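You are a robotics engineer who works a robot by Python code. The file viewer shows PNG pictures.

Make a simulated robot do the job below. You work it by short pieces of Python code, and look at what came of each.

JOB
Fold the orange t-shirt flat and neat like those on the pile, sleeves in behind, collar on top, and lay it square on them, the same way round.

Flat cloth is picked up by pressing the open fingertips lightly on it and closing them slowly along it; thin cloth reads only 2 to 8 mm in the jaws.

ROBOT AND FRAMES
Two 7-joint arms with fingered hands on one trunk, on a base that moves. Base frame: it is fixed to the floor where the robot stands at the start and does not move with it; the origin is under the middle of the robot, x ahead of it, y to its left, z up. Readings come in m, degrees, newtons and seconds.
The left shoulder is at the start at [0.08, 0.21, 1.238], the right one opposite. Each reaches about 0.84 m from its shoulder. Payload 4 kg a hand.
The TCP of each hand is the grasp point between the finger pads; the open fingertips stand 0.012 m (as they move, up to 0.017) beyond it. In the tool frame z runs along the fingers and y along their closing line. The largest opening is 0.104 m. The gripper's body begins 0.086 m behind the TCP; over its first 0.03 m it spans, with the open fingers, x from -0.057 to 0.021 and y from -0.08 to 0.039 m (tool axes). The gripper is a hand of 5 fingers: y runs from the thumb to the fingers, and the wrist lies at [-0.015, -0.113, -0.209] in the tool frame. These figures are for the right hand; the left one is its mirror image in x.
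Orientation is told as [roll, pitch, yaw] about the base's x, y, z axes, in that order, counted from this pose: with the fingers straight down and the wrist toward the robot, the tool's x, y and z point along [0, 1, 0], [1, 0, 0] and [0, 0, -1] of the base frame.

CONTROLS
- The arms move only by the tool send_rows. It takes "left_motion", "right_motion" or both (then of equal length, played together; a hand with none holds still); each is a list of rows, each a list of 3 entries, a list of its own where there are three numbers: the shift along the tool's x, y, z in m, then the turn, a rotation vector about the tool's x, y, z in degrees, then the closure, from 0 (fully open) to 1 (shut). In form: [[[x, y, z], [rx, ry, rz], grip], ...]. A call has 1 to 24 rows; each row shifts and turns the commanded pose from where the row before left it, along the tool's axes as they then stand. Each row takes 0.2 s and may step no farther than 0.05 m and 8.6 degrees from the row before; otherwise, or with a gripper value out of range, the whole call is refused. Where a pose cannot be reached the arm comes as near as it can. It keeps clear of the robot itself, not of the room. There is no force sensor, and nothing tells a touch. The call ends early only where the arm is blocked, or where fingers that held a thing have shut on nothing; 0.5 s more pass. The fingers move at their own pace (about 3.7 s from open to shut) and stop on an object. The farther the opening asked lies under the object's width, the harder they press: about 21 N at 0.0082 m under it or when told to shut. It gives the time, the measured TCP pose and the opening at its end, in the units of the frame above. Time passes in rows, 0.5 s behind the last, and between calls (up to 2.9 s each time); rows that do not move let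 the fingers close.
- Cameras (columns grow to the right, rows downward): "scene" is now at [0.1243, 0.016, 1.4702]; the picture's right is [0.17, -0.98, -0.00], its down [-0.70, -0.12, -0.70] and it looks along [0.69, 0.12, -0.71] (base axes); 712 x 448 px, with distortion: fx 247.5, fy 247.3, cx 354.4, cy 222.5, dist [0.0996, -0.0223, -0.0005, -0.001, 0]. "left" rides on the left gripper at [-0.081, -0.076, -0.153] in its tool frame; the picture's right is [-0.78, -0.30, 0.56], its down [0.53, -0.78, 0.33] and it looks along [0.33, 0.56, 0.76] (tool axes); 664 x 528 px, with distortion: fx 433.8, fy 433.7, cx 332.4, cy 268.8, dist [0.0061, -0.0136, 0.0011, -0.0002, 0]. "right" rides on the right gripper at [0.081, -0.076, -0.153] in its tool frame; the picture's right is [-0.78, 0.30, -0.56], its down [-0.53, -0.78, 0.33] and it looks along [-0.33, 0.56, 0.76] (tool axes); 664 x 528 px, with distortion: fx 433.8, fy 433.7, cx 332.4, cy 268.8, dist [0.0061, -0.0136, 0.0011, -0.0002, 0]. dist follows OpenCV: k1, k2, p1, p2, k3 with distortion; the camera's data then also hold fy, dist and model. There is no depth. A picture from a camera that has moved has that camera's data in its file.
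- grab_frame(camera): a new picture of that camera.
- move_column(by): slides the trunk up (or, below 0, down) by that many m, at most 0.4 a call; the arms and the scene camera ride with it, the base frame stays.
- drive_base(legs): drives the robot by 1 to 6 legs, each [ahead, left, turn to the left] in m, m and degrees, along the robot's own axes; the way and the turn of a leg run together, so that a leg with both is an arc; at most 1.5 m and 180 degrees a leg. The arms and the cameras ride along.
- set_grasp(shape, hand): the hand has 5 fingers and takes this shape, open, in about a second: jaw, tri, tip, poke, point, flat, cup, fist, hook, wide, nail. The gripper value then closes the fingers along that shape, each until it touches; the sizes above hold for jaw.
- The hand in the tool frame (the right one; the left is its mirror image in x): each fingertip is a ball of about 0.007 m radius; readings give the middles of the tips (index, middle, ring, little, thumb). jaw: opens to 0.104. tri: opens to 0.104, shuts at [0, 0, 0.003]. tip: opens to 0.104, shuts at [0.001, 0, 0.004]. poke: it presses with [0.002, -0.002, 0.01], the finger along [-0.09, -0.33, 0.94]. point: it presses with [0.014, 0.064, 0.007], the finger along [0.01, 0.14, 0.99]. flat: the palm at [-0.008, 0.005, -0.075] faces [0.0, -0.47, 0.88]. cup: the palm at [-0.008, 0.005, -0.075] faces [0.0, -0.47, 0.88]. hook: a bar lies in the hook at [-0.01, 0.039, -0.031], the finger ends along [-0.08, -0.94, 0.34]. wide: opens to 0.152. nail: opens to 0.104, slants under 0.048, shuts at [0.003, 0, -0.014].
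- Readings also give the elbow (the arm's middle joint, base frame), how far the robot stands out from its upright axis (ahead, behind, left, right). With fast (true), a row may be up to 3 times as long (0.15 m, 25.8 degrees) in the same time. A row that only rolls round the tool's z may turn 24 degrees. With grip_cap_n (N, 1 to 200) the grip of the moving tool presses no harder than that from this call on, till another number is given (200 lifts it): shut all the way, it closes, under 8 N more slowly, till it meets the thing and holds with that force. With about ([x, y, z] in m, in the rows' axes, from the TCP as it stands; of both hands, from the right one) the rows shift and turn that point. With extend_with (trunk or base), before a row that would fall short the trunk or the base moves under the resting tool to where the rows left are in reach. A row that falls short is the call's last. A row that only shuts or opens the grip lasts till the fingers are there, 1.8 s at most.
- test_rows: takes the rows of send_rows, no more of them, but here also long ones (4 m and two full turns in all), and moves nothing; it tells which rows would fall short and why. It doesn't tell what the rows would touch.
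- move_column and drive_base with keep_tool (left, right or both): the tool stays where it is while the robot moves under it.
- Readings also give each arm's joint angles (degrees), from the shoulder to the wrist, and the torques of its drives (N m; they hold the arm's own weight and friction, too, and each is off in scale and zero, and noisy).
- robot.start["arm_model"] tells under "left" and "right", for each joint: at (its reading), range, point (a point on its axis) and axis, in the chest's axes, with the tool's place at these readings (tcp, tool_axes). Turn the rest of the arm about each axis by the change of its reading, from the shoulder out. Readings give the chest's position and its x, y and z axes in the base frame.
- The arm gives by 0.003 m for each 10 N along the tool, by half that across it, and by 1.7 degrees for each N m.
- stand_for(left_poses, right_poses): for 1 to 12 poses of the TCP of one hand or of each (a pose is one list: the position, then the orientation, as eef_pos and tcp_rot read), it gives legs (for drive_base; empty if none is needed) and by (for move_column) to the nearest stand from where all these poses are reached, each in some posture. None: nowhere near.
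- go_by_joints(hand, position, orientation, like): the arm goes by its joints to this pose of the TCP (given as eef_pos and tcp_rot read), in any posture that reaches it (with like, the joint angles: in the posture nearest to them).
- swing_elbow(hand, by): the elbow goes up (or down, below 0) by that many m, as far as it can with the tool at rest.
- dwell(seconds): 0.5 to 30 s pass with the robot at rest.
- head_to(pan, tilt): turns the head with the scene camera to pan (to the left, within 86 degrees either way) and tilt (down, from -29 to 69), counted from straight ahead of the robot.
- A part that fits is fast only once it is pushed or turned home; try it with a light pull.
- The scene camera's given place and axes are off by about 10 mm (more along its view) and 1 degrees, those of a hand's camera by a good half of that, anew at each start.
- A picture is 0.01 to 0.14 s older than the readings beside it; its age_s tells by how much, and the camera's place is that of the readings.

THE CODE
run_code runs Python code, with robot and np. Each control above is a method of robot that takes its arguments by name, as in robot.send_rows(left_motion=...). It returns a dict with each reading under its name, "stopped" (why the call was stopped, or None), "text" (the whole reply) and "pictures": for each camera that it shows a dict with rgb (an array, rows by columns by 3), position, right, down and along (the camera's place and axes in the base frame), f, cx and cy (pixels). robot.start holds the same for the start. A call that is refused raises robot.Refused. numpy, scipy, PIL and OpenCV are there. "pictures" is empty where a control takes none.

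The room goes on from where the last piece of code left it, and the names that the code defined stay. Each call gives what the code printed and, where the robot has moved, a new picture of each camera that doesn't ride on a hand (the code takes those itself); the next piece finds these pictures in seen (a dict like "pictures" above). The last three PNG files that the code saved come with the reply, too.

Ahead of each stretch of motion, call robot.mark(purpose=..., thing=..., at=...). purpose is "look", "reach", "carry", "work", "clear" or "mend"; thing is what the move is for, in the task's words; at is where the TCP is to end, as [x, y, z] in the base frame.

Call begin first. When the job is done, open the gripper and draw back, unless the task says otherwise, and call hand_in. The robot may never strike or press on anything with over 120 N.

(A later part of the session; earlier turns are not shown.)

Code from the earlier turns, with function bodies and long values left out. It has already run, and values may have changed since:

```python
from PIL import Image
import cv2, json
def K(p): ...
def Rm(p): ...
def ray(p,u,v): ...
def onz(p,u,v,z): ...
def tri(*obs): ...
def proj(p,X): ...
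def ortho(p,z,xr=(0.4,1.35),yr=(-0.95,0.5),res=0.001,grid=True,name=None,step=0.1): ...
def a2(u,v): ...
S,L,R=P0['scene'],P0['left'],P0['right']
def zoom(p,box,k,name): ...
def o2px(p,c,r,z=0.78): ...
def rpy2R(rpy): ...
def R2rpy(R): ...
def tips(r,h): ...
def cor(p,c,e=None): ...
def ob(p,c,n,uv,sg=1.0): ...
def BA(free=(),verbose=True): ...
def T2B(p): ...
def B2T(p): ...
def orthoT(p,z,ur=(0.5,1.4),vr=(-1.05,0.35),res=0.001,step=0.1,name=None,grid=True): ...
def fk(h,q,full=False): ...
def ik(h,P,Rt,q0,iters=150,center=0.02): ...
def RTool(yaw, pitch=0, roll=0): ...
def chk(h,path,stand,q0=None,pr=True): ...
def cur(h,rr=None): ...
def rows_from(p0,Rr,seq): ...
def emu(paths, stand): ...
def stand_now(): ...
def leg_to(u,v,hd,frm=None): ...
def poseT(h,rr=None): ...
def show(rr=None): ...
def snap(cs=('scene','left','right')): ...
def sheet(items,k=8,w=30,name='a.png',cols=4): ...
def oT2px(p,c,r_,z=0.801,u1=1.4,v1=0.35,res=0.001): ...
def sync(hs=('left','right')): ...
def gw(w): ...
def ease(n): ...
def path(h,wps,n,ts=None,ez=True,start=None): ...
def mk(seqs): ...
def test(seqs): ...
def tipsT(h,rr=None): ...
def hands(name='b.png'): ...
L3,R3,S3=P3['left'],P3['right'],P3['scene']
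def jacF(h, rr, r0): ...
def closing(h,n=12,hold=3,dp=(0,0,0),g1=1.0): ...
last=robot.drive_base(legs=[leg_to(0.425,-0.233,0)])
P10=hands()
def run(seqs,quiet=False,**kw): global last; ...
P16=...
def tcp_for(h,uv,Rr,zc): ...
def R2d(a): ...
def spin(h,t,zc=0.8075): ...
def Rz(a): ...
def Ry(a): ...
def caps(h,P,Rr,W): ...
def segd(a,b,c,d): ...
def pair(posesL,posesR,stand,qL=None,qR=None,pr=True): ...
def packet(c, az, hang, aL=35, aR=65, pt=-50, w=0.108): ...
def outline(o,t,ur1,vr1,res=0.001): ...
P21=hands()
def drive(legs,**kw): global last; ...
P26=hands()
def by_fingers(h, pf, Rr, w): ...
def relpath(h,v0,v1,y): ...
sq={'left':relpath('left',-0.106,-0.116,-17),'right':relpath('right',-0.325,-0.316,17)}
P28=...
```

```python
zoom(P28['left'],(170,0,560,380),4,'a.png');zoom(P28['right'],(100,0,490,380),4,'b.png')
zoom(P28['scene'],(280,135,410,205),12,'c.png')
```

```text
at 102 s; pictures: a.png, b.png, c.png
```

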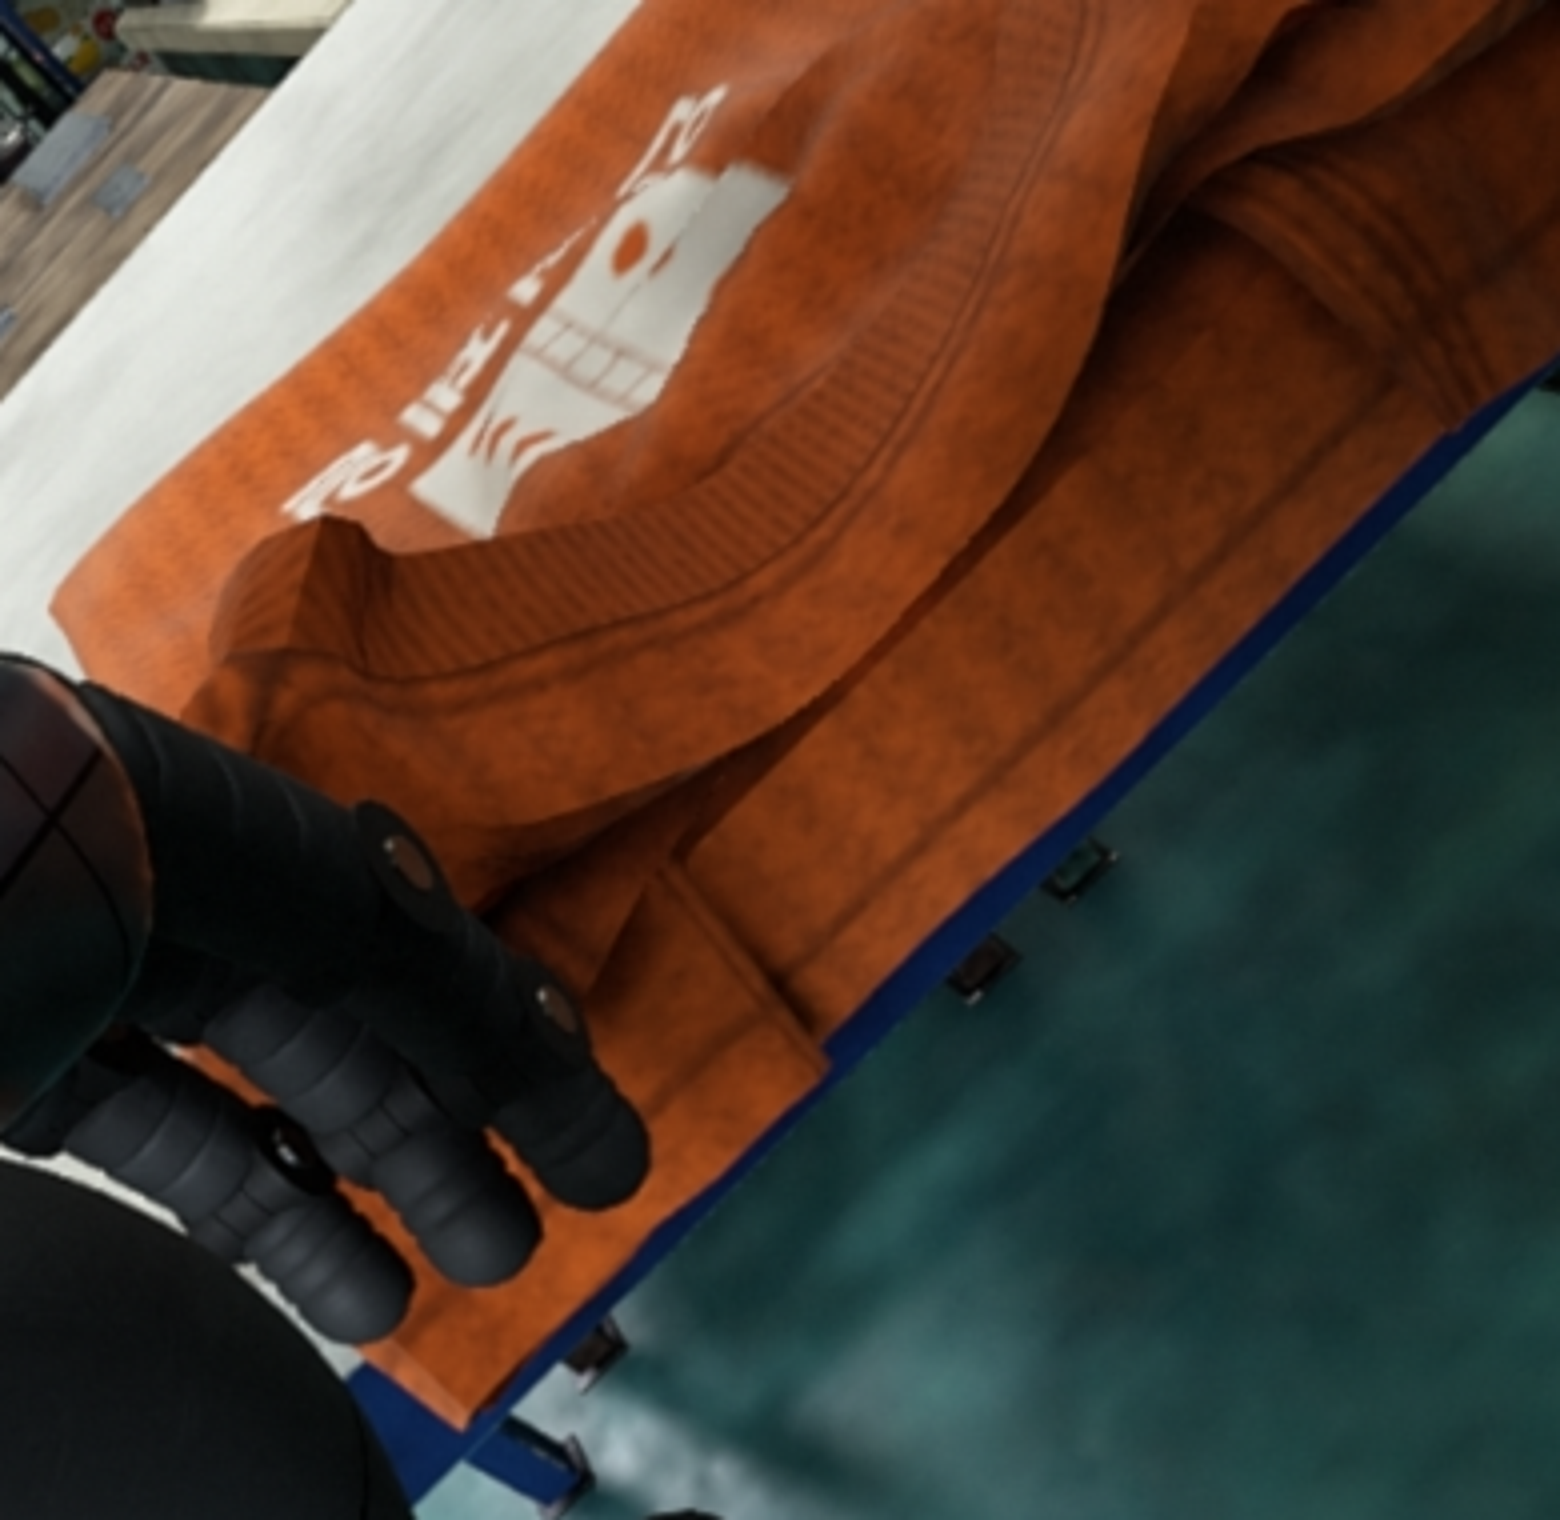

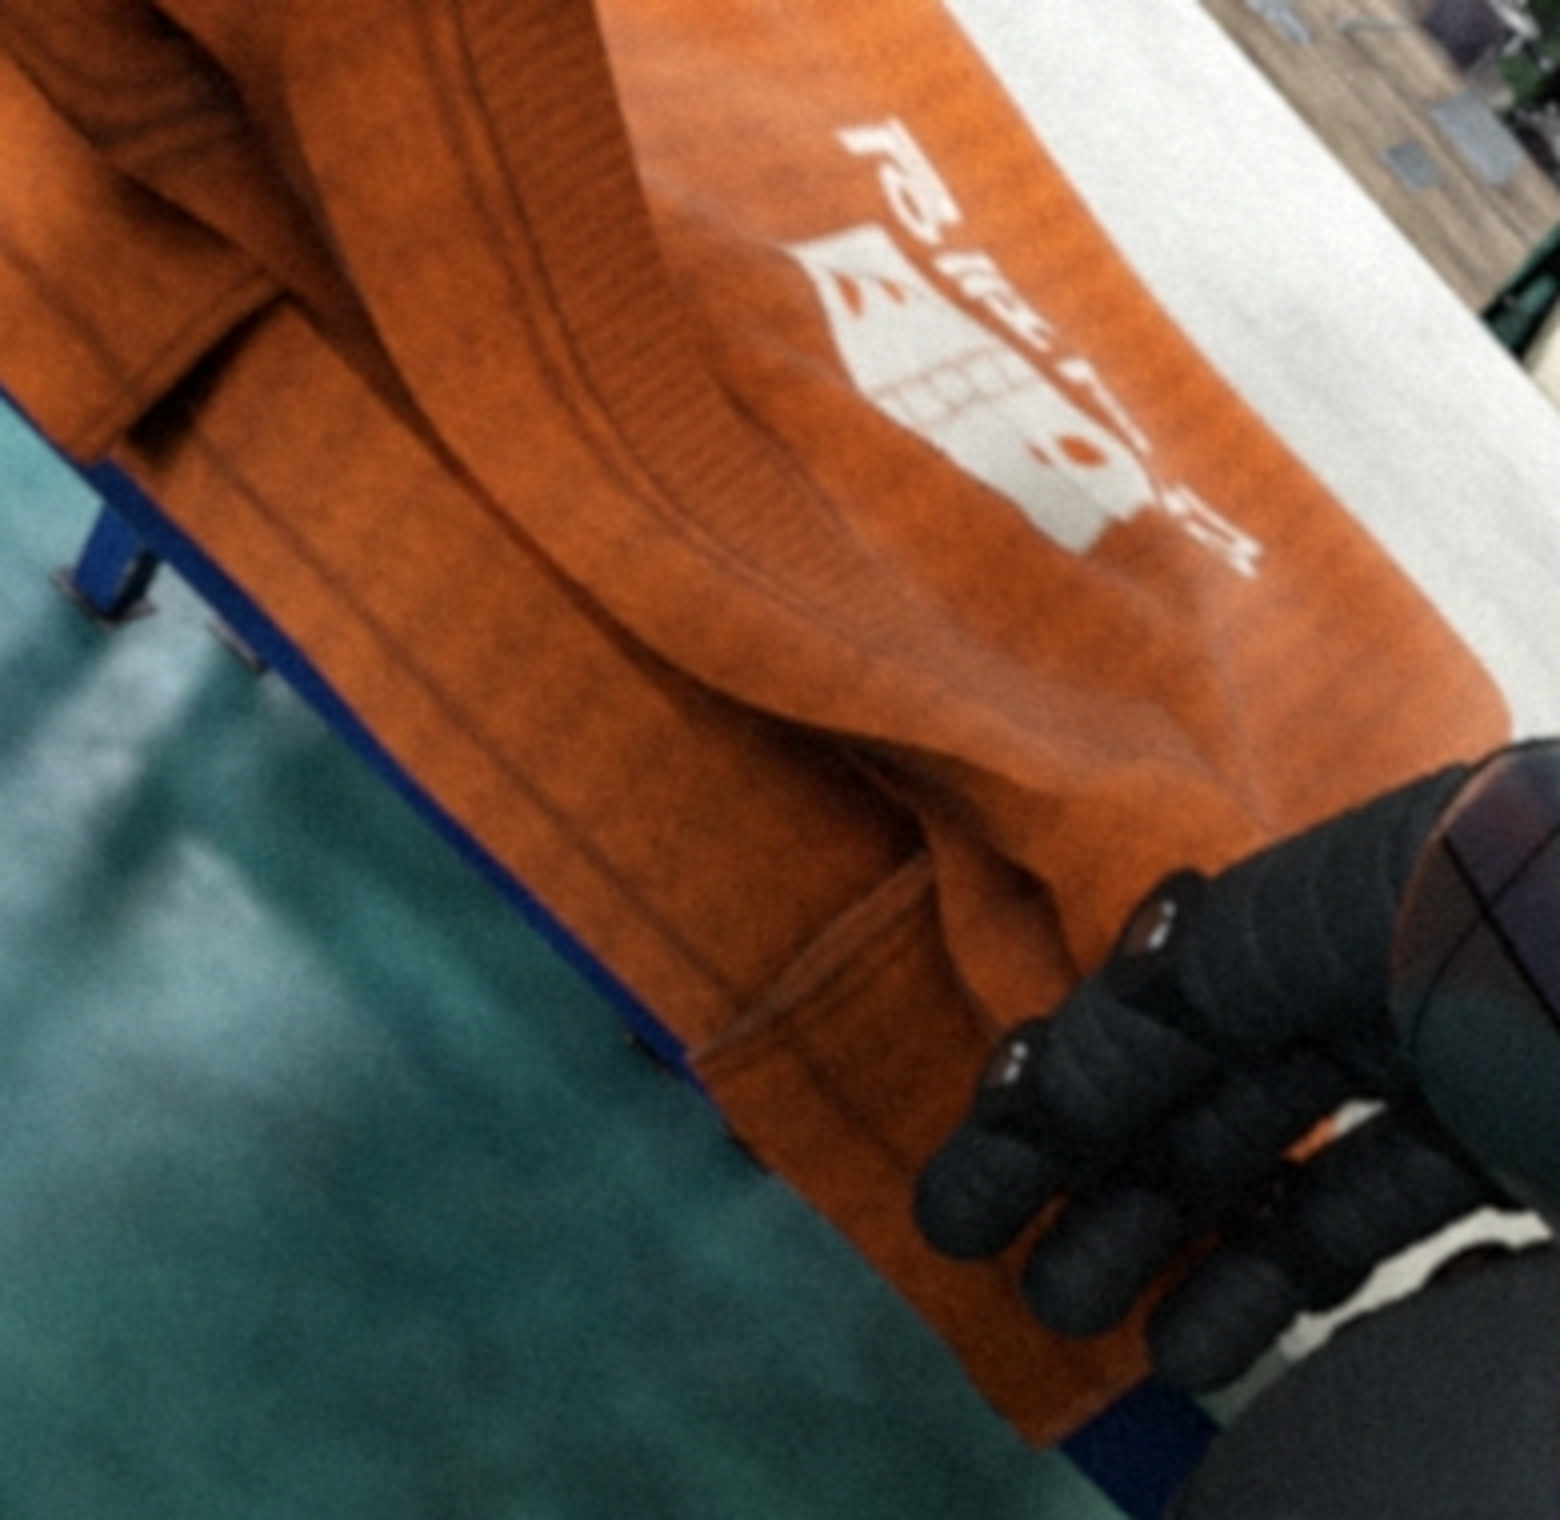

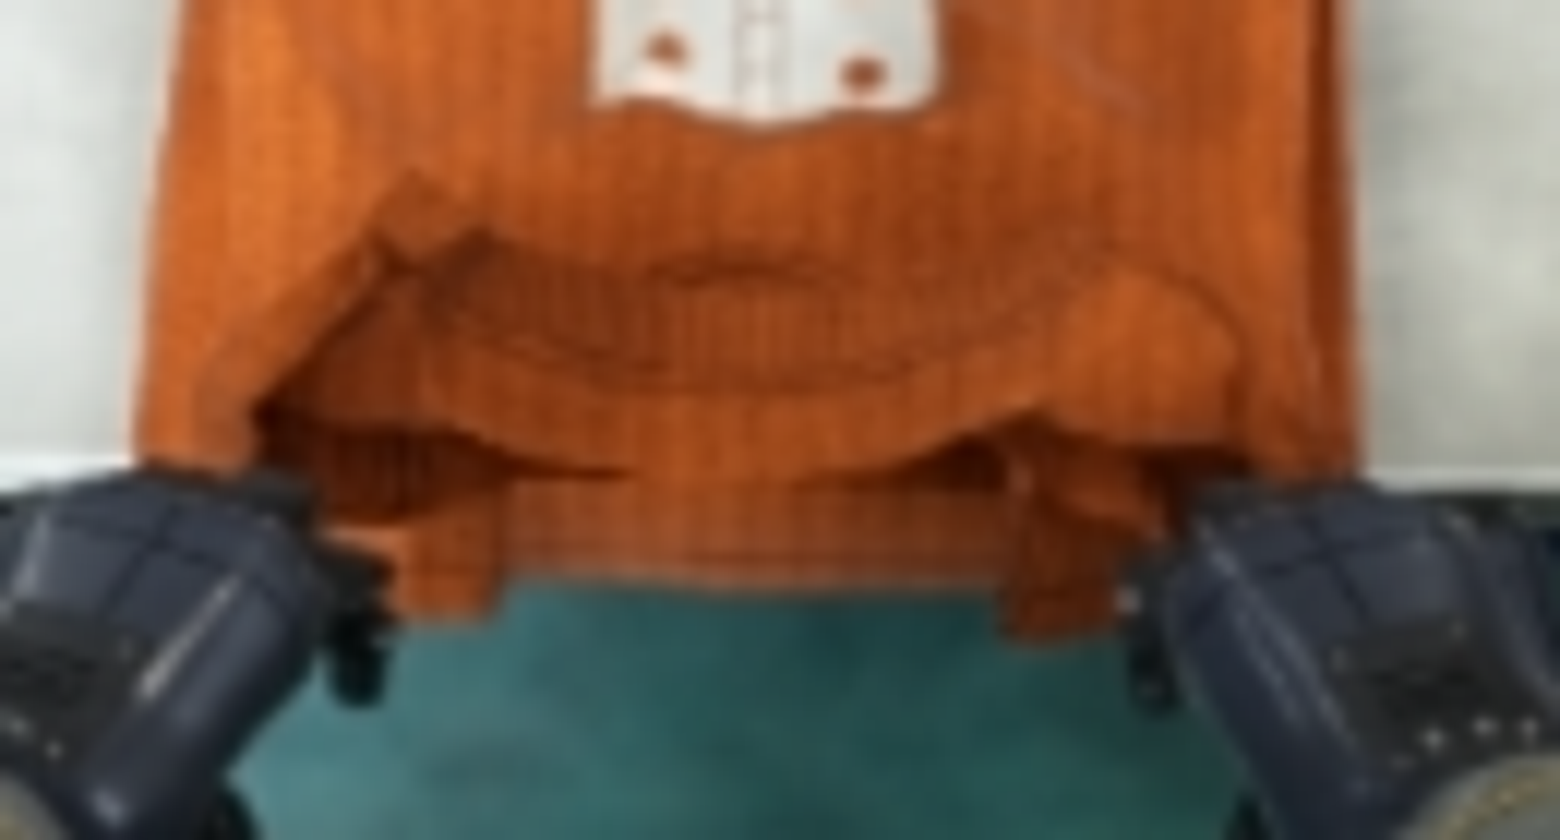

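```python
Lc,Rc,Sc=cor(P28['left'],'left'),cor(P28['right'],'right'),cor(P28['scene'],'scene')
fl=lambda x,y:(170+(x+.5)/4-.5,(y+.5)/4-.5);fr=lambda x,y:(100+(x+.5)/4-.5,(y+.5)/4-.5);fs=lambda x,y:(280+(x+.5)/12-.5,135+(y+.5)/12-.5)
def T3(*o):
    x,e=tri(*o);return B2T(x).round(3),e
print('collar tip L',T3((Lc,*fl(325,517)),(Sc,*fs(412,172))))
print('logo near L',T3((Lc,*fl(492,538)),(Rc,*fr(782,247)),(Sc,*fs(592,105))))
print('logo near R',T3((Lc,*fl(795,182)),(Rc,*fr(1082,552)),(Sc,*fs(938,100))))
print('logo near mid',T3((Lc,*fl(655,402)),(Rc,*fr(875,405)),(Sc,*fs(760,125))))
print('logo far L',T3((Lc,*fl(410,487)),(Rc,*fr(868,224))))
print('logo far R',T3((Lc,*fl(682,168)),(Rc,*fr(1152,497))))
print('hem flap L',T3((Lc,*fl(828,1065)),(Rc,*fr(85,462)),(Sc,*fs(492,615))))
print('hem flap R',T3((Lc,*fl(1460,425)),(Rc,*fr(692,1062)),(Sc,*fs(1005,635))))
print('fold corner L',T3((Lc,*fl(50,605)),(Sc,302,92.7)))
print('fold corner R',T3((Rc,*fr(1505,705)),(Sc,392,100)))
print('hem corner L',B2T(onz(Lc,*fl(467,1428),0.77)),'R',B2T(onz(Rc,*fr(1040,1448),0.77)))
```

```text
collar tip L (array([ 0.598, -0.145,  0.869]), [0.0078, 0.0078])
logo near L (array([ 0.658, -0.174,  0.824]), [0.0032, 0.0062, 0.0039])
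logo near R (array([ 0.656, -0.256,  0.828]), [0.0031, 0.0021, 0.002])
logo near mid (array([ 0.653, -0.211,  0.82 ]), [0.0025, 0.0007, 0.002])
logo far L (array([ 0.736, -0.169,  0.815]), [0.0013, 0.0013])
logo far R (array([ 0.726, -0.257,  0.823]), [0.0006, 0.0006])
hem flap L (array([ 0.543, -0.147,  0.77 ]), [0.0014, 0.0018, 0.0021])
hem flap R (array([ 0.535, -0.275,  0.778]), [0.0025, 0.0007, 0.0021])
fold corner L (array([ 0.83 , -0.082,  0.835]), [0.0005, 0.0005])
fold corner R (array([ 0.822, -0.363,  0.822]), [0.0033, 0.0033])
hem corner L [ 0.54455655 -0.0656344   0.77      ] R [ 0.53775376 -0.35676613  0.77      ]
at 102 s; pictures: none, as the robot has not moved
```

```python
Rs=RTool(72,0)
sq={'right':path('right',[([0.50,-0.295,0.895],RTool(35,-10),gw(0.06)),([0.615,-0.225,0.90],RTool(66,-2),gw(0.095)),([0.638,-0.215,0.868],Rs,gw(0.10))],14,[0.35,0.8,1],ez=False),
    'left':path('left',[([0.45,-0.07,0.835],RTool(-5,-22),gw(0.05)),([0.45,-0.04,0.83],RTool(10,-30),gw(0.06))],14,[0.45,1])}
st_={h:list(sq[h][-1]) for h in sq}
sq['right']+=path('right',[([0.632,-0.215,0.843],Rs,gw(0.10)),([0.57,-0.215,0.835],Rs,gw(0.10)),([0.52,-0.215,0.822],Rs,gw(0.10)),([0.465,-0.215,0.812],Rs,gw(0.10))],10,[0.2,0.5,0.75,1],ez=False,start=st_['right'])
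sq['left']+=[sq['left'][-1]]*10
ok=test(sq)
r_=pair([x[:2] for x in sq['left'][::3]+sq['left'][-1:]],[x[:2] for x in sq['right'][::3]+sq['right'][-1:]],stand_now(),last['left_joint angles'],last['right_joint angles'])
```

```text
right_motion 24 max step 0.0259 5.08
left_motion 24 max step 0.0091 3.13
every row is in reach

L [ 0.47 -0.11  0.83] e0.000 r0.290 [ 30. -26. -25. 115.  17. -44. -35.] ez 0.98 | R e0.000 r0.286 [ 32. -22. -36. 116.   7. -50. -27.] ez 0.97 | gap 0.070 cam cam
L [ 0.46 -0.09  0.83] e0.000 r0.280 [ 28. -31. -19. 117.  20. -38. -37.] ez 0.99 | R e0.000 r0.282 [ 32.  -5. -43. 116.  14. -68. -22.] ez 0.94 | gap 0.106 cam cam
L [ 0.45 -0.07  0.83] e0.000 r0.279 [ 26. -36. -15. 117.  21. -26. -36.] ez 1.01 | R e0.000 r0.338 [ 28.  17. -48. 104.  29. -73. -20.] ez 0.95 | gap 0.139 cam cam
L [ 0.45 -0.05  0.83] e0.000 r0.289 [ 28. -40. -17. 115.  18. -15. -31.] ez 1.02 | R e0.000 r0.432 [ 18.  40. -49.  81.  48. -70. -27.] ez 1.00 | gap 0.182 cam cam
L [ 0.45 -0.04  0.83] e0.000 r0.300 [ 31. -41. -19. 113.  15.  -7. -29.] ez 1.03 | R e0.000 r0.494 [ 10.  50. -50.  62.  60. -68. -41.] ez 1.04 | gap 0.207 cam cam
L [ 0.45 -0.04  0.83] e0.000 r0.302 [ 32. -42. -19. 112.  13.  -6. -27.] ez 1.03 | R e0.000 r0.513 [  8.  49. -51.  55.  62. -64. -47.] ez 1.03 | gap 0.195 cam cam
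L [ 0.45 -0.04  0.83] e0.000 r0.302 [ 31. -42. -19. 112.  11.  -6. -25.] ez 1.03 | R e0.000 r0.461 [ 16.  39. -57.  72.  55. -66. -39.] ez 1.00 | gap 0.144 cam cam
L [ 0.45 -0.04  0.83] e0.000 r0.302 [ 31. -42. -19. 112.  10.  -6. -23.] ez 1.03 | R e0.000 r0.417 [ 25.  29. -64.  85.  47. -67. -36.] ez 0.97 | gap 0.099 cam cam
L [ 0.45 -0.04  0.83] e0.000 r0.302 [ 31. -42. -19. 112.   8.  -6. -22.] ez 1.03 | R e0.000 r0.386 [ 33.  20. -69.  93.  40. -69. -36.] ez 0.95 | gap 0.072 cam cam
at 102 s; pictures: scene
```

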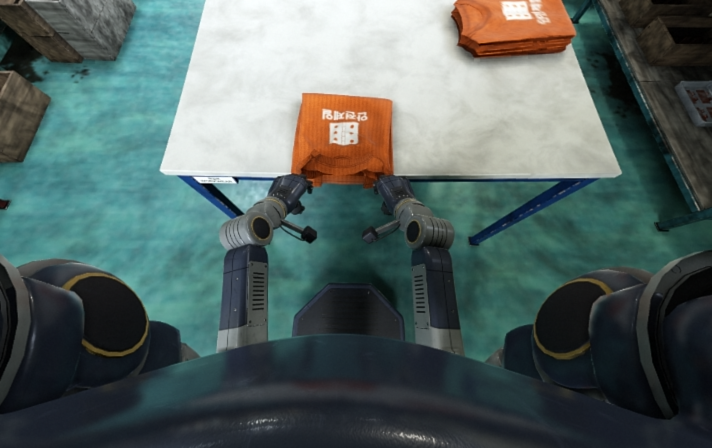

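```python
sq['left']=path('left',[([0.475,-0.04,0.84],RTool(-10,-15),gw(0.06))],12);sq['left']+=[sq['left'][-1]]*12
if test(sq):
    robot.mark(purpose="work",thing="orange t-shirt, smooth the collar",at=list(T2B([0.465,-0.215,0.812])))
    run(sq);P29=hands()
    zoom(P29['scene'],(260,70,440,230),5,'a.png')
    orthoT(cor(P29['scene'],'scene'),0.82,ur=(0.4,1.0),vr=(-0.55,0.1),step=0.05,name='c.png',res=0.0007)
```

```text
right_motion 24 max step 0.0259 5.08
left_motion 24 max step 0.0086 0.83
every row is in reach

t 107.0 stopped None stand [ 0.072 -0.235 -0.3    1.237]
left [ 0.475  -0.0406  0.8397] [  0.1 -15.  -10. ] w 0.0577 q [31.4, -23.3, -15.1, 117.1, 22.5, -49.6, -37.2] tau [0.32, 1.41, -0.53, 6.58, 0.23, 0.82, 0.12] elb [ 0.03 -0.09  0.97]
right [ 0.4647 -0.2157  0.8121] [-0.2 -0.1 71.9] w 0.097 q [22.0, 13.1, -51.7, 93.6, 34.8, -73.3, -42.5] tau [-0.98, 6.53, 0.92, 5.56, 0.18, 0.29, 0.08] elb [ 0.19 -0.48  0.94]
right meas-cmd mm [-0.3 -0.7  0.1] deg [ 0.  -0.2 -0.1] w 0.097
left meas-cmd mm [-0.  -0.6 -0.3] deg [ 0.1 -0.   0. ] w 0.0577
at 107 s; pictures: scene, b.png, a.png, c.png
```

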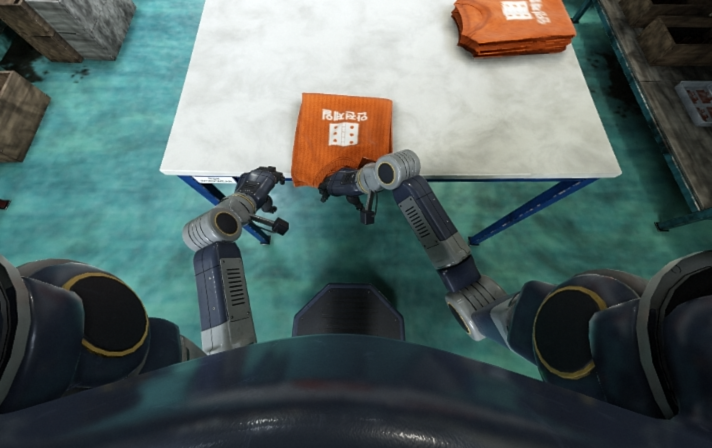

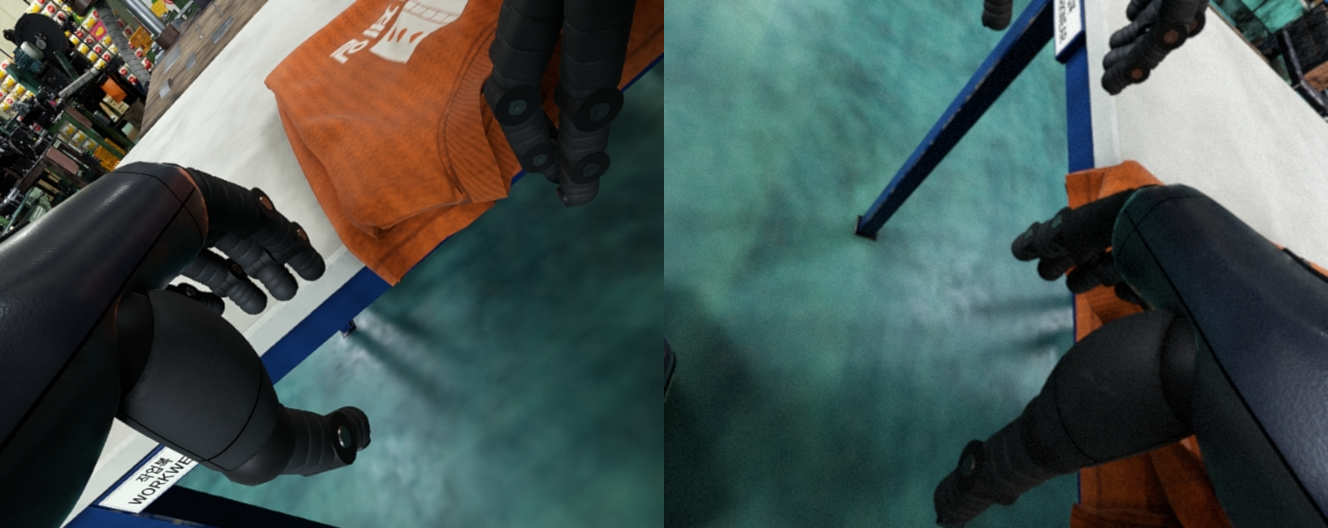

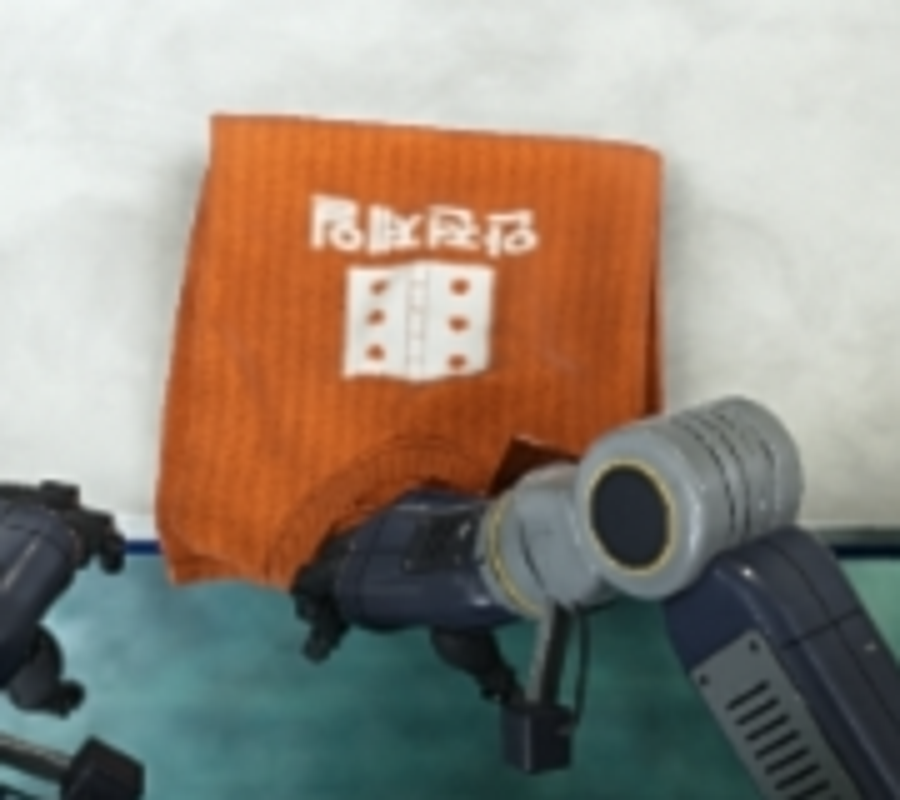

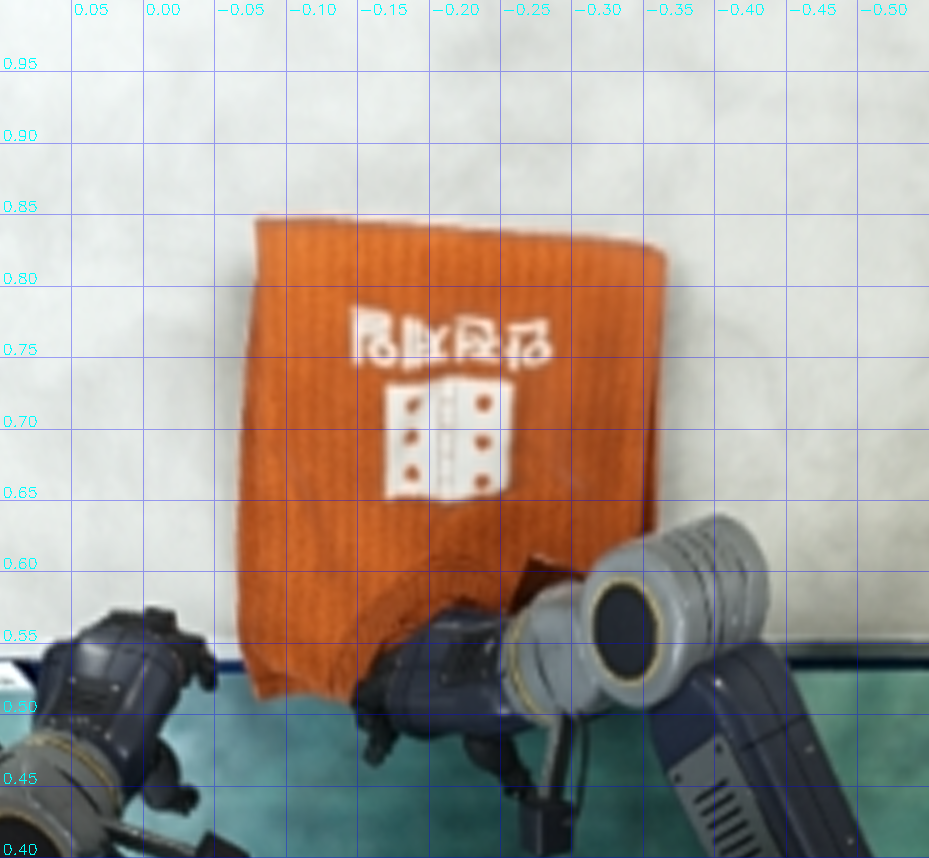

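```python
Rs=RTool(45,8);w=0.06
fp=lambda u,v,z:by_fingers('right',[u,v,z],Rs,w)
sq={'right':path('right',[([0.48,-0.27,0.885],RTool(60,3),gw(0.075)),(fp(0.60,-0.287,0.895),Rs,gw(w)),(fp(0.632,-0.285,0.862),Rs,gw(w))],13,[0.38,0.8,1],ez=False)}
sq['right']+=path('right',[(fp(0.622,-0.285,0.836),Rs,gw(w)),(fp(0.57,-0.285,0.829),Rs,gw(w)),(fp(0.53,-0.287,0.815),Rs,gw(w)),(fp(0.485,-0.29,0.80),Rs,gw(w))],11,[0.2,0.5,0.75,1],ez=False,start=list(sq['right'][-1]))
print([ (x[0]+x[1]@np.array([0,-w/2-0.007,0.003])).round(3) for x in sq['right'][12::2]])
if test(sq):
    run(sq);P30=hands()
    zoom(P30['scene'],(260,70,440,230),5,'a.png')
```

```text
[array([ 0.578, -0.335,  0.873]), array([ 0.57 , -0.335,  0.848]), array([ 0.543, -0.335,  0.843]), array([ 0.509, -0.335,  0.838]), array([ 0.48 , -0.336,  0.828]), array([ 0.448, -0.338,  0.817])]
right_motion 24 max step 0.0234 2.9
every row is in reach

t 112.4 stopped None stand [ 0.072 -0.235 -0.3    1.237]
left [ 0.4753 -0.0406  0.8395] [  0.1 -14.9 -10. ] w 0.0577 q [31.4, -23.2, -15.2, 117.0, 22.5, -49.6, -37.2] tau [0.18, 1.55, -0.49, 6.79, 0.24, 0.8, 0.09] elb [ 0.03 -0.09  0.97]
right [ 0.4577 -0.3138  0.8091] [-0.1  7.8 45.2] w 0.0595 q [33.4, 0.1, -46.8, 104.5, 15.4, -79.5, -31.6] tau [-0.62, 5.05, -0.03, 4.34, 0.08, 0.35, 0.08] elb [ 0.13 -0.45  0.94]
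right meas-cmd mm [ 0.3 -0.4 -0. ] deg [ 0.1 -0.2  0.2] w 0.0595
at 112 s; pictures: scene, b.png, a.png
```

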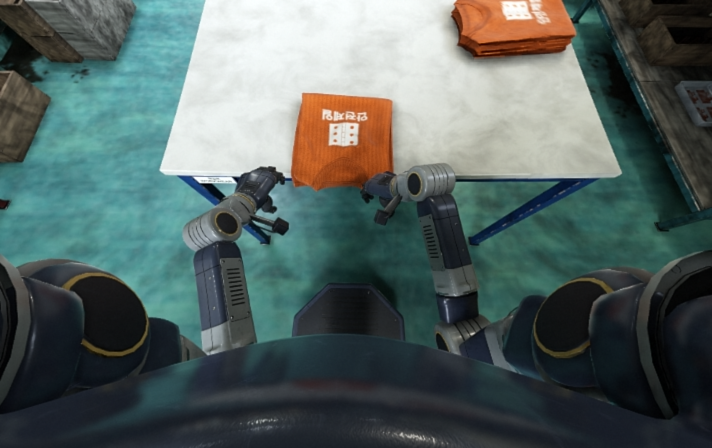

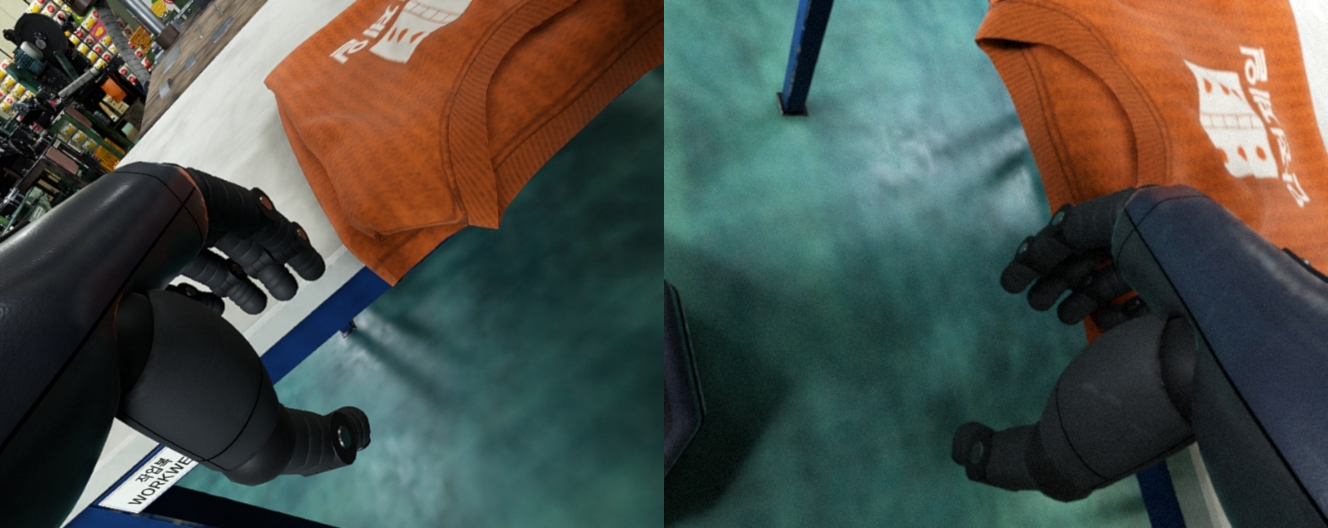

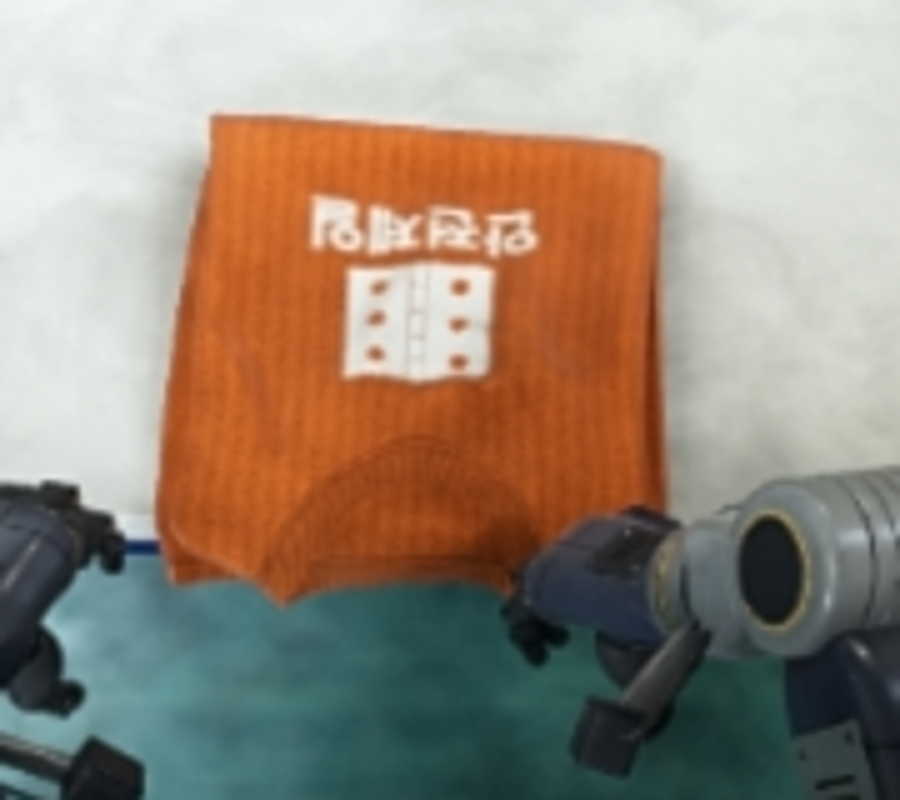

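```python
zoom(P30['left'],(250,20,570,320),5,'a.png');zoom(P30['scene'],(280,150,410,205),12,'c.png')
Image.fromarray(np.hstack([orthoT(cor(P30[c],c),0.815,ur=(0.45,0.9),vr=(-0.42,0.0),step=0.05,res=0.0008) for c in ['left','scene','right']])).save('b.png')
```

```text
at 112 s; pictures: a.png, c.png, b.png
```

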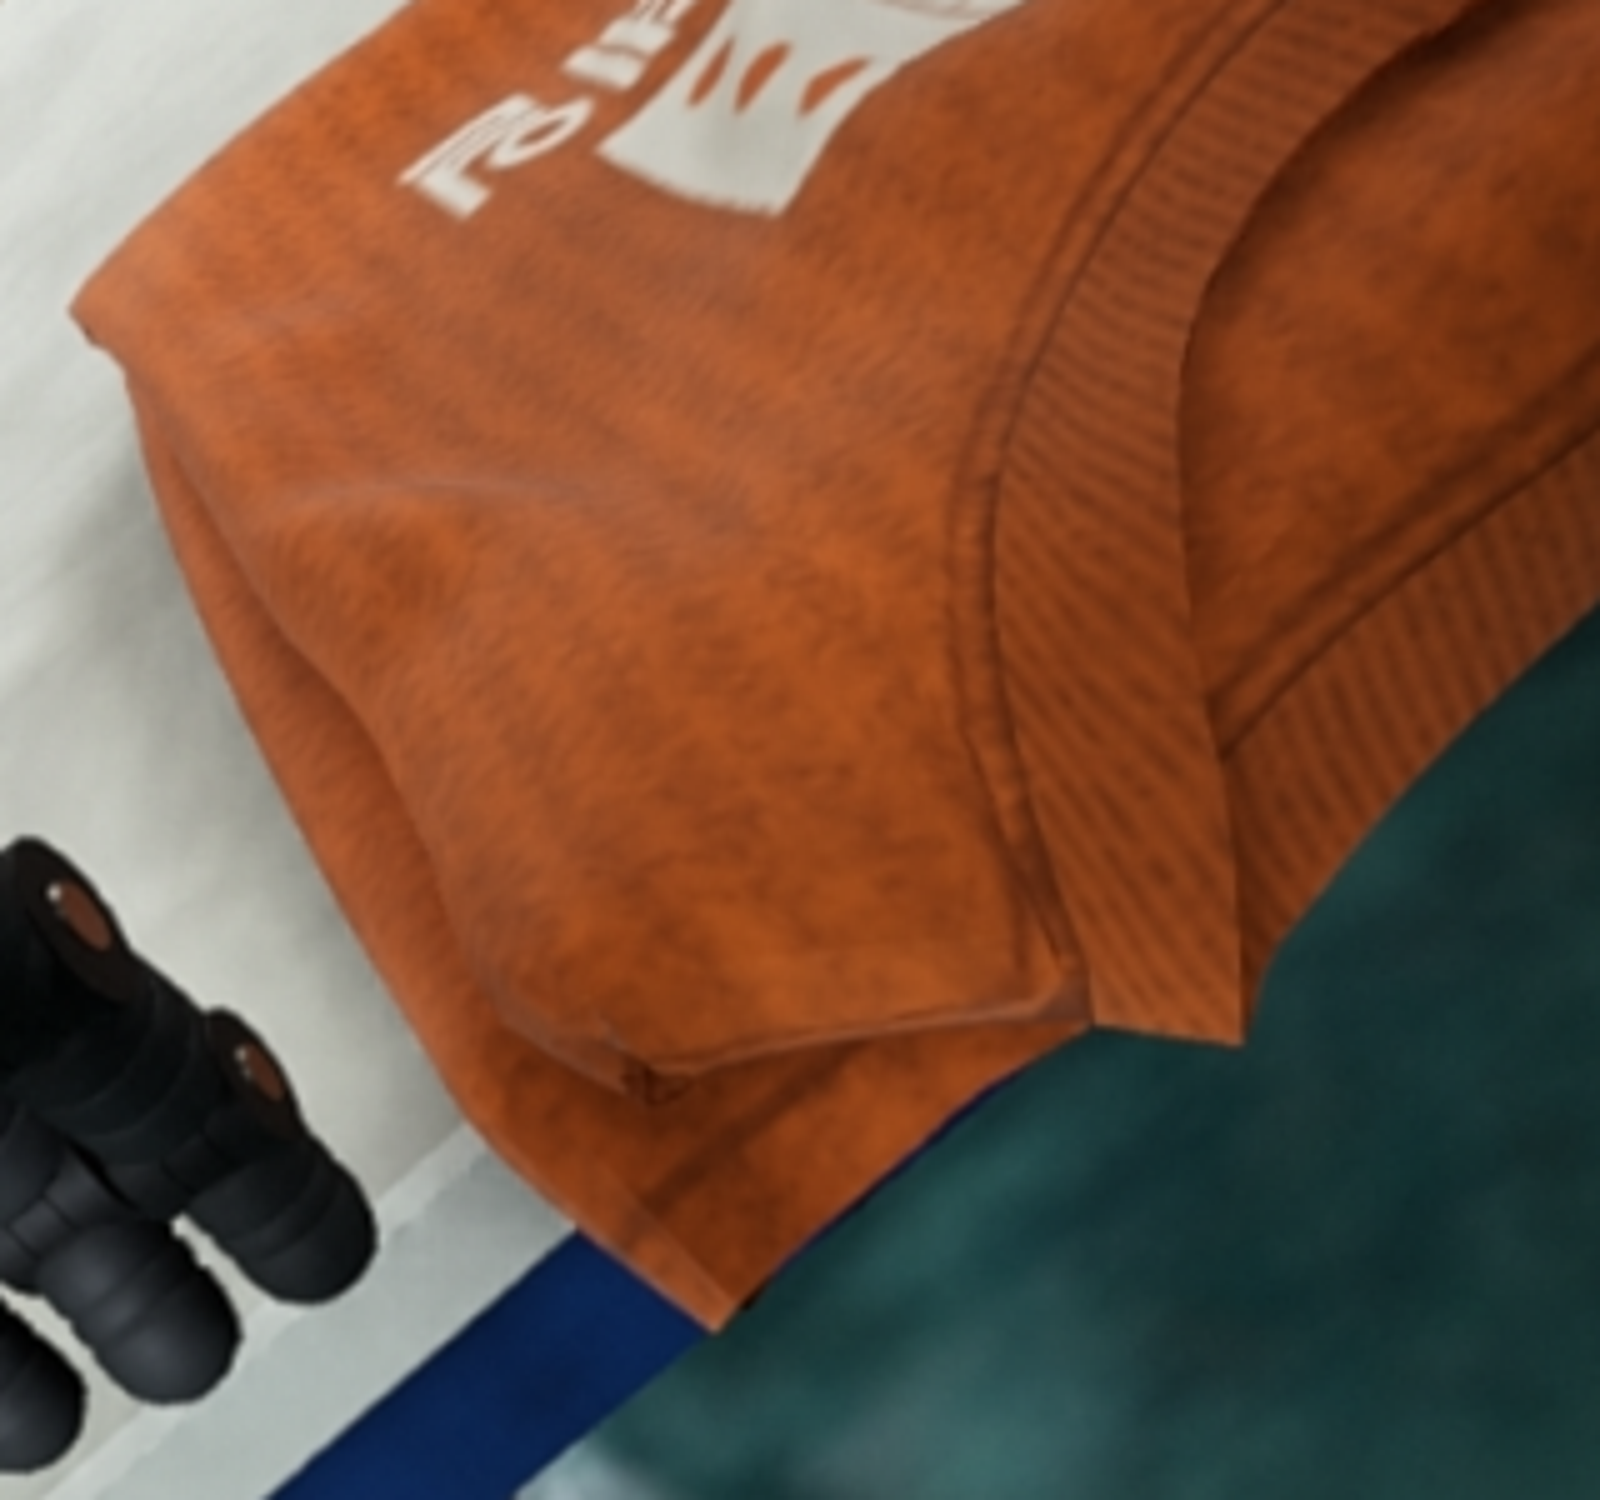

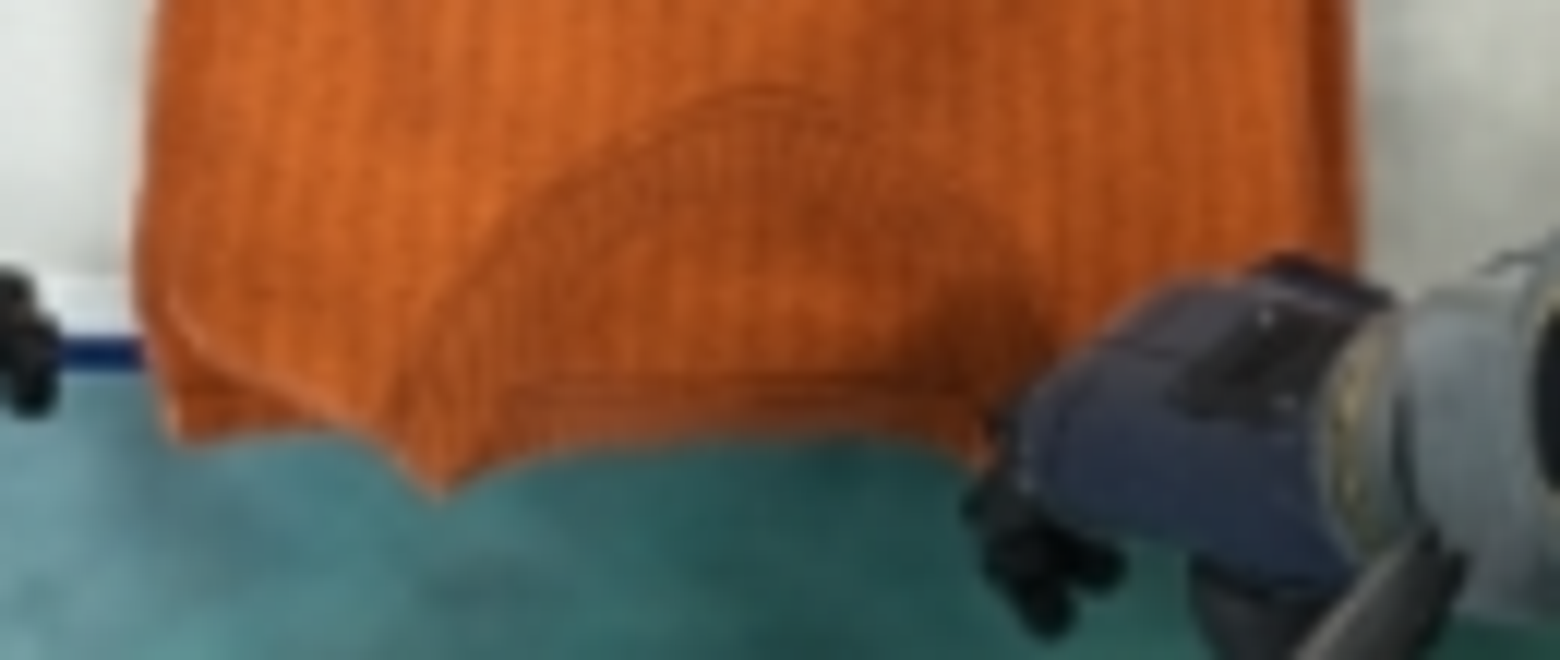

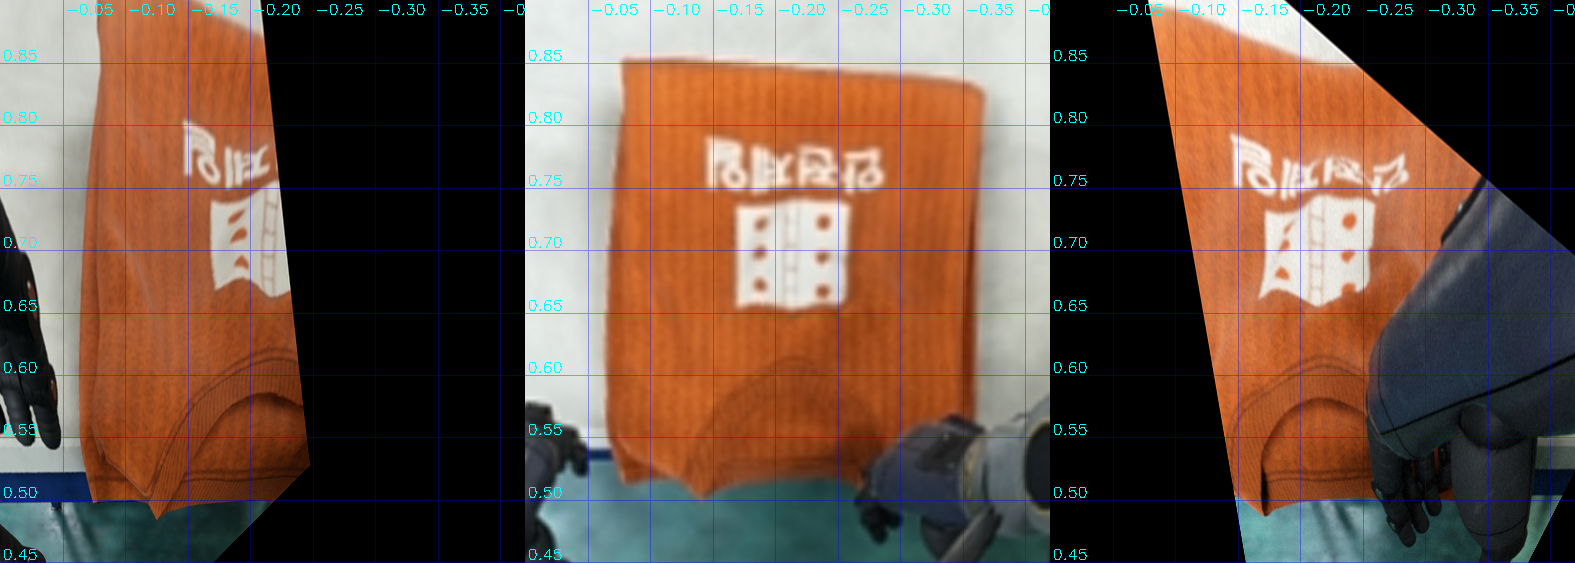

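```python
Lc,Rc,Sc=cor(P30['left'],'left'),cor(P30['right'],'right'),cor(P30['scene'],'scene')
fl=lambda x,y:(250+(x+.5)/5-.5,20+(y+.5)/5-.5);fs=lambda x,y:(280+(x+.5)/12-.5,150+(y+.5)/12-.5)
print('collar tip L',T3((Lc,*fl(1243,1045)),(Sc,*fs(440,497)),(Rc,311,39)))
print('collar tip L (hands)',T3((Lc,*fl(1243,1045)),(Rc,311,39)))
print('shoulder L',T3((Lc,*fl(645,1080)),(Sc,*fs(190,340))))
L28=cor(P28['left'],'left')
print('hem corner L',T3((Lc,*fl(718,1332)),(Sc,*fs(178,442)),(L28,170+467/4,1428/4)))
print('table edge top',B2T(onz(Lc,*fl(300,1255),0.802)),B2T(onz(Lc,*fl(465,1130),0.802)),B2T(onz(Lc,130,425,0.802)))
def onu(p,a,b,u):
    o,d=ray(p,a,b);o=B2T(o);d=B2T(d);return (o+d*(u-o[0])/d[0]).round(4)
print('slab bottom',onu(Lc,*fl(420,1360),0.562),'apron bottom',onu(Lc,*fl(600,1420),0.575))
for nm,p in [('P10',P10['scene']),('P21',P21['scene'])]:
    o=orthoT(cor(p,'scene'),0.802,ur=(0.5,0.62),vr=(-0.6,0.1),res=0.001,grid=False);print(nm,[round(0.62-0.001*np.argmax(o[:,c,0].astype(int)<130),4) for c in (60,120,540,600)])
```

```text
collar tip L (array([ 0.525, -0.134,  0.77 ]), [0.001, 0.001, 0.0003])
collar tip L (hands) (array([ 0.526, -0.133,  0.77 ]), [0.0004, 0.0004])
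shoulder L (array([ 0.544, -0.08 ,  0.808]), [0.0018, 0.0018])
hem corner L (array([ 0.534, -0.069,  0.778]), [0.0015, 0.0009, 0.0007])
table edge top [ 0.5699301  -0.03242843  0.802     ] [ 0.56666898 -0.05935834  0.802     ] [0.57372162 0.14497243 0.802     ]
slab bottom [ 0.562  -0.0339  0.7825] apron bottom [ 0.575  -0.0397  0.741 ]
P10 [np.float64(0.561), np.float64(0.561), np.float64(0.564), np.float64(0.563)]
P21 [np.float64(0.561), np.float64(0.561), np.float64(0.564), np.float64(0.564)]
at 112 s; pictures: none, as the robot has not moved
```

```python
views=[('P16',P16['scene']),('S3',S3),('P30',P30['scene']),('S',S)]
def pilecrop(p,c,z): return orthoT(cor(p,c),z,ur=(0.96,1.36),vr=(-0.99,-0.55),res=0.0008,step=0.05)
Image.fromarray(np.vstack([np.hstack([pilecrop(p,'scene',z) for n,p in views[:3]]) for z in (0.86,0.875)])).save('a.png')
def white(p,z,ur,vr):
    o=orthoT(cor(p,'scene'),z,ur=ur,vr=vr,res=0.0005,grid=False).astype(int)
    m=(o[...,2]>(o[...,2].max()+np.median(o[...,2]))/2).astype(np.uint8);n,l,stt,cen=cv2.connectedComponentsWithStats(m);i=1+np.argmax(stt[1:,4])
    return (ur[1]-cen[i][1]*0.0005).round(4),(vr[1]-cen[i][0]*0.0005).round(4),stt[i,3]*0.0005,stt[i,2]*0.0005
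for z in (0.85,0.86,0.87,0.88): print(z,[white(p,z,(1.08,1.24),(-0.837+(z-0.855)*0.9,-0.70)) for n,p in views[:3]])
print('mine',white(P30['scene'],0.822,(0.63,0.74),(-0.28,-0.15)))
```

```text
0.85 [(np.float64(1.1694), np.float64(-0.7941), np.float64(0.0915), np.float64(0.0905)), (np.float64(1.1712), np.float64(-0.7942), np.float64(0.0905), np.float64(0.0905)), (np.float64(1.1734), np.float64(-0.7942), np.float64(0.092), np.float64(0.0905))]
0.86 [(np.float64(1.1585), np.float64(-0.7848), np.float64(0.0895), np.float64(0.089)), (np.float64(1.1568), np.float64(-0.7848), np.float64(0.0885), np.float64(0.0885)), (np.float64(1.1564), np.float64(-0.7848), np.float64(0.091), np.float64(0.089))]
0.87 [(np.float64(1.1476), np.float64(-0.7754), np.float64(0.088), np.float64(0.08700000000000001)), (np.float64(1.1424), np.float64(-0.7754), np.float64(0.08700000000000001), np.float64(0.08700000000000001)), (np.float64(1.1393), np.float64(-0.7755), np.float64(0.089), np.float64(0.08700000000000001))]
0.88 [(np.float64(1.1366), np.float64(-0.766), np.float64(0.08600000000000001), np.float64(0.0855)), (np.float64(1.128), np.float64(-0.766), np.float64(0.0855), np.float64(0.0855)), (np.float64(1.1225), np.float64(-0.7661), np.float64(0.08600000000000001), np.float64(0.0855))]
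mine (np.float64(0.6921), np.float64(-0.2135), np.float64(0.084), np.float64(0.08700000000000001))
at 112 s; pictures: a.png
```

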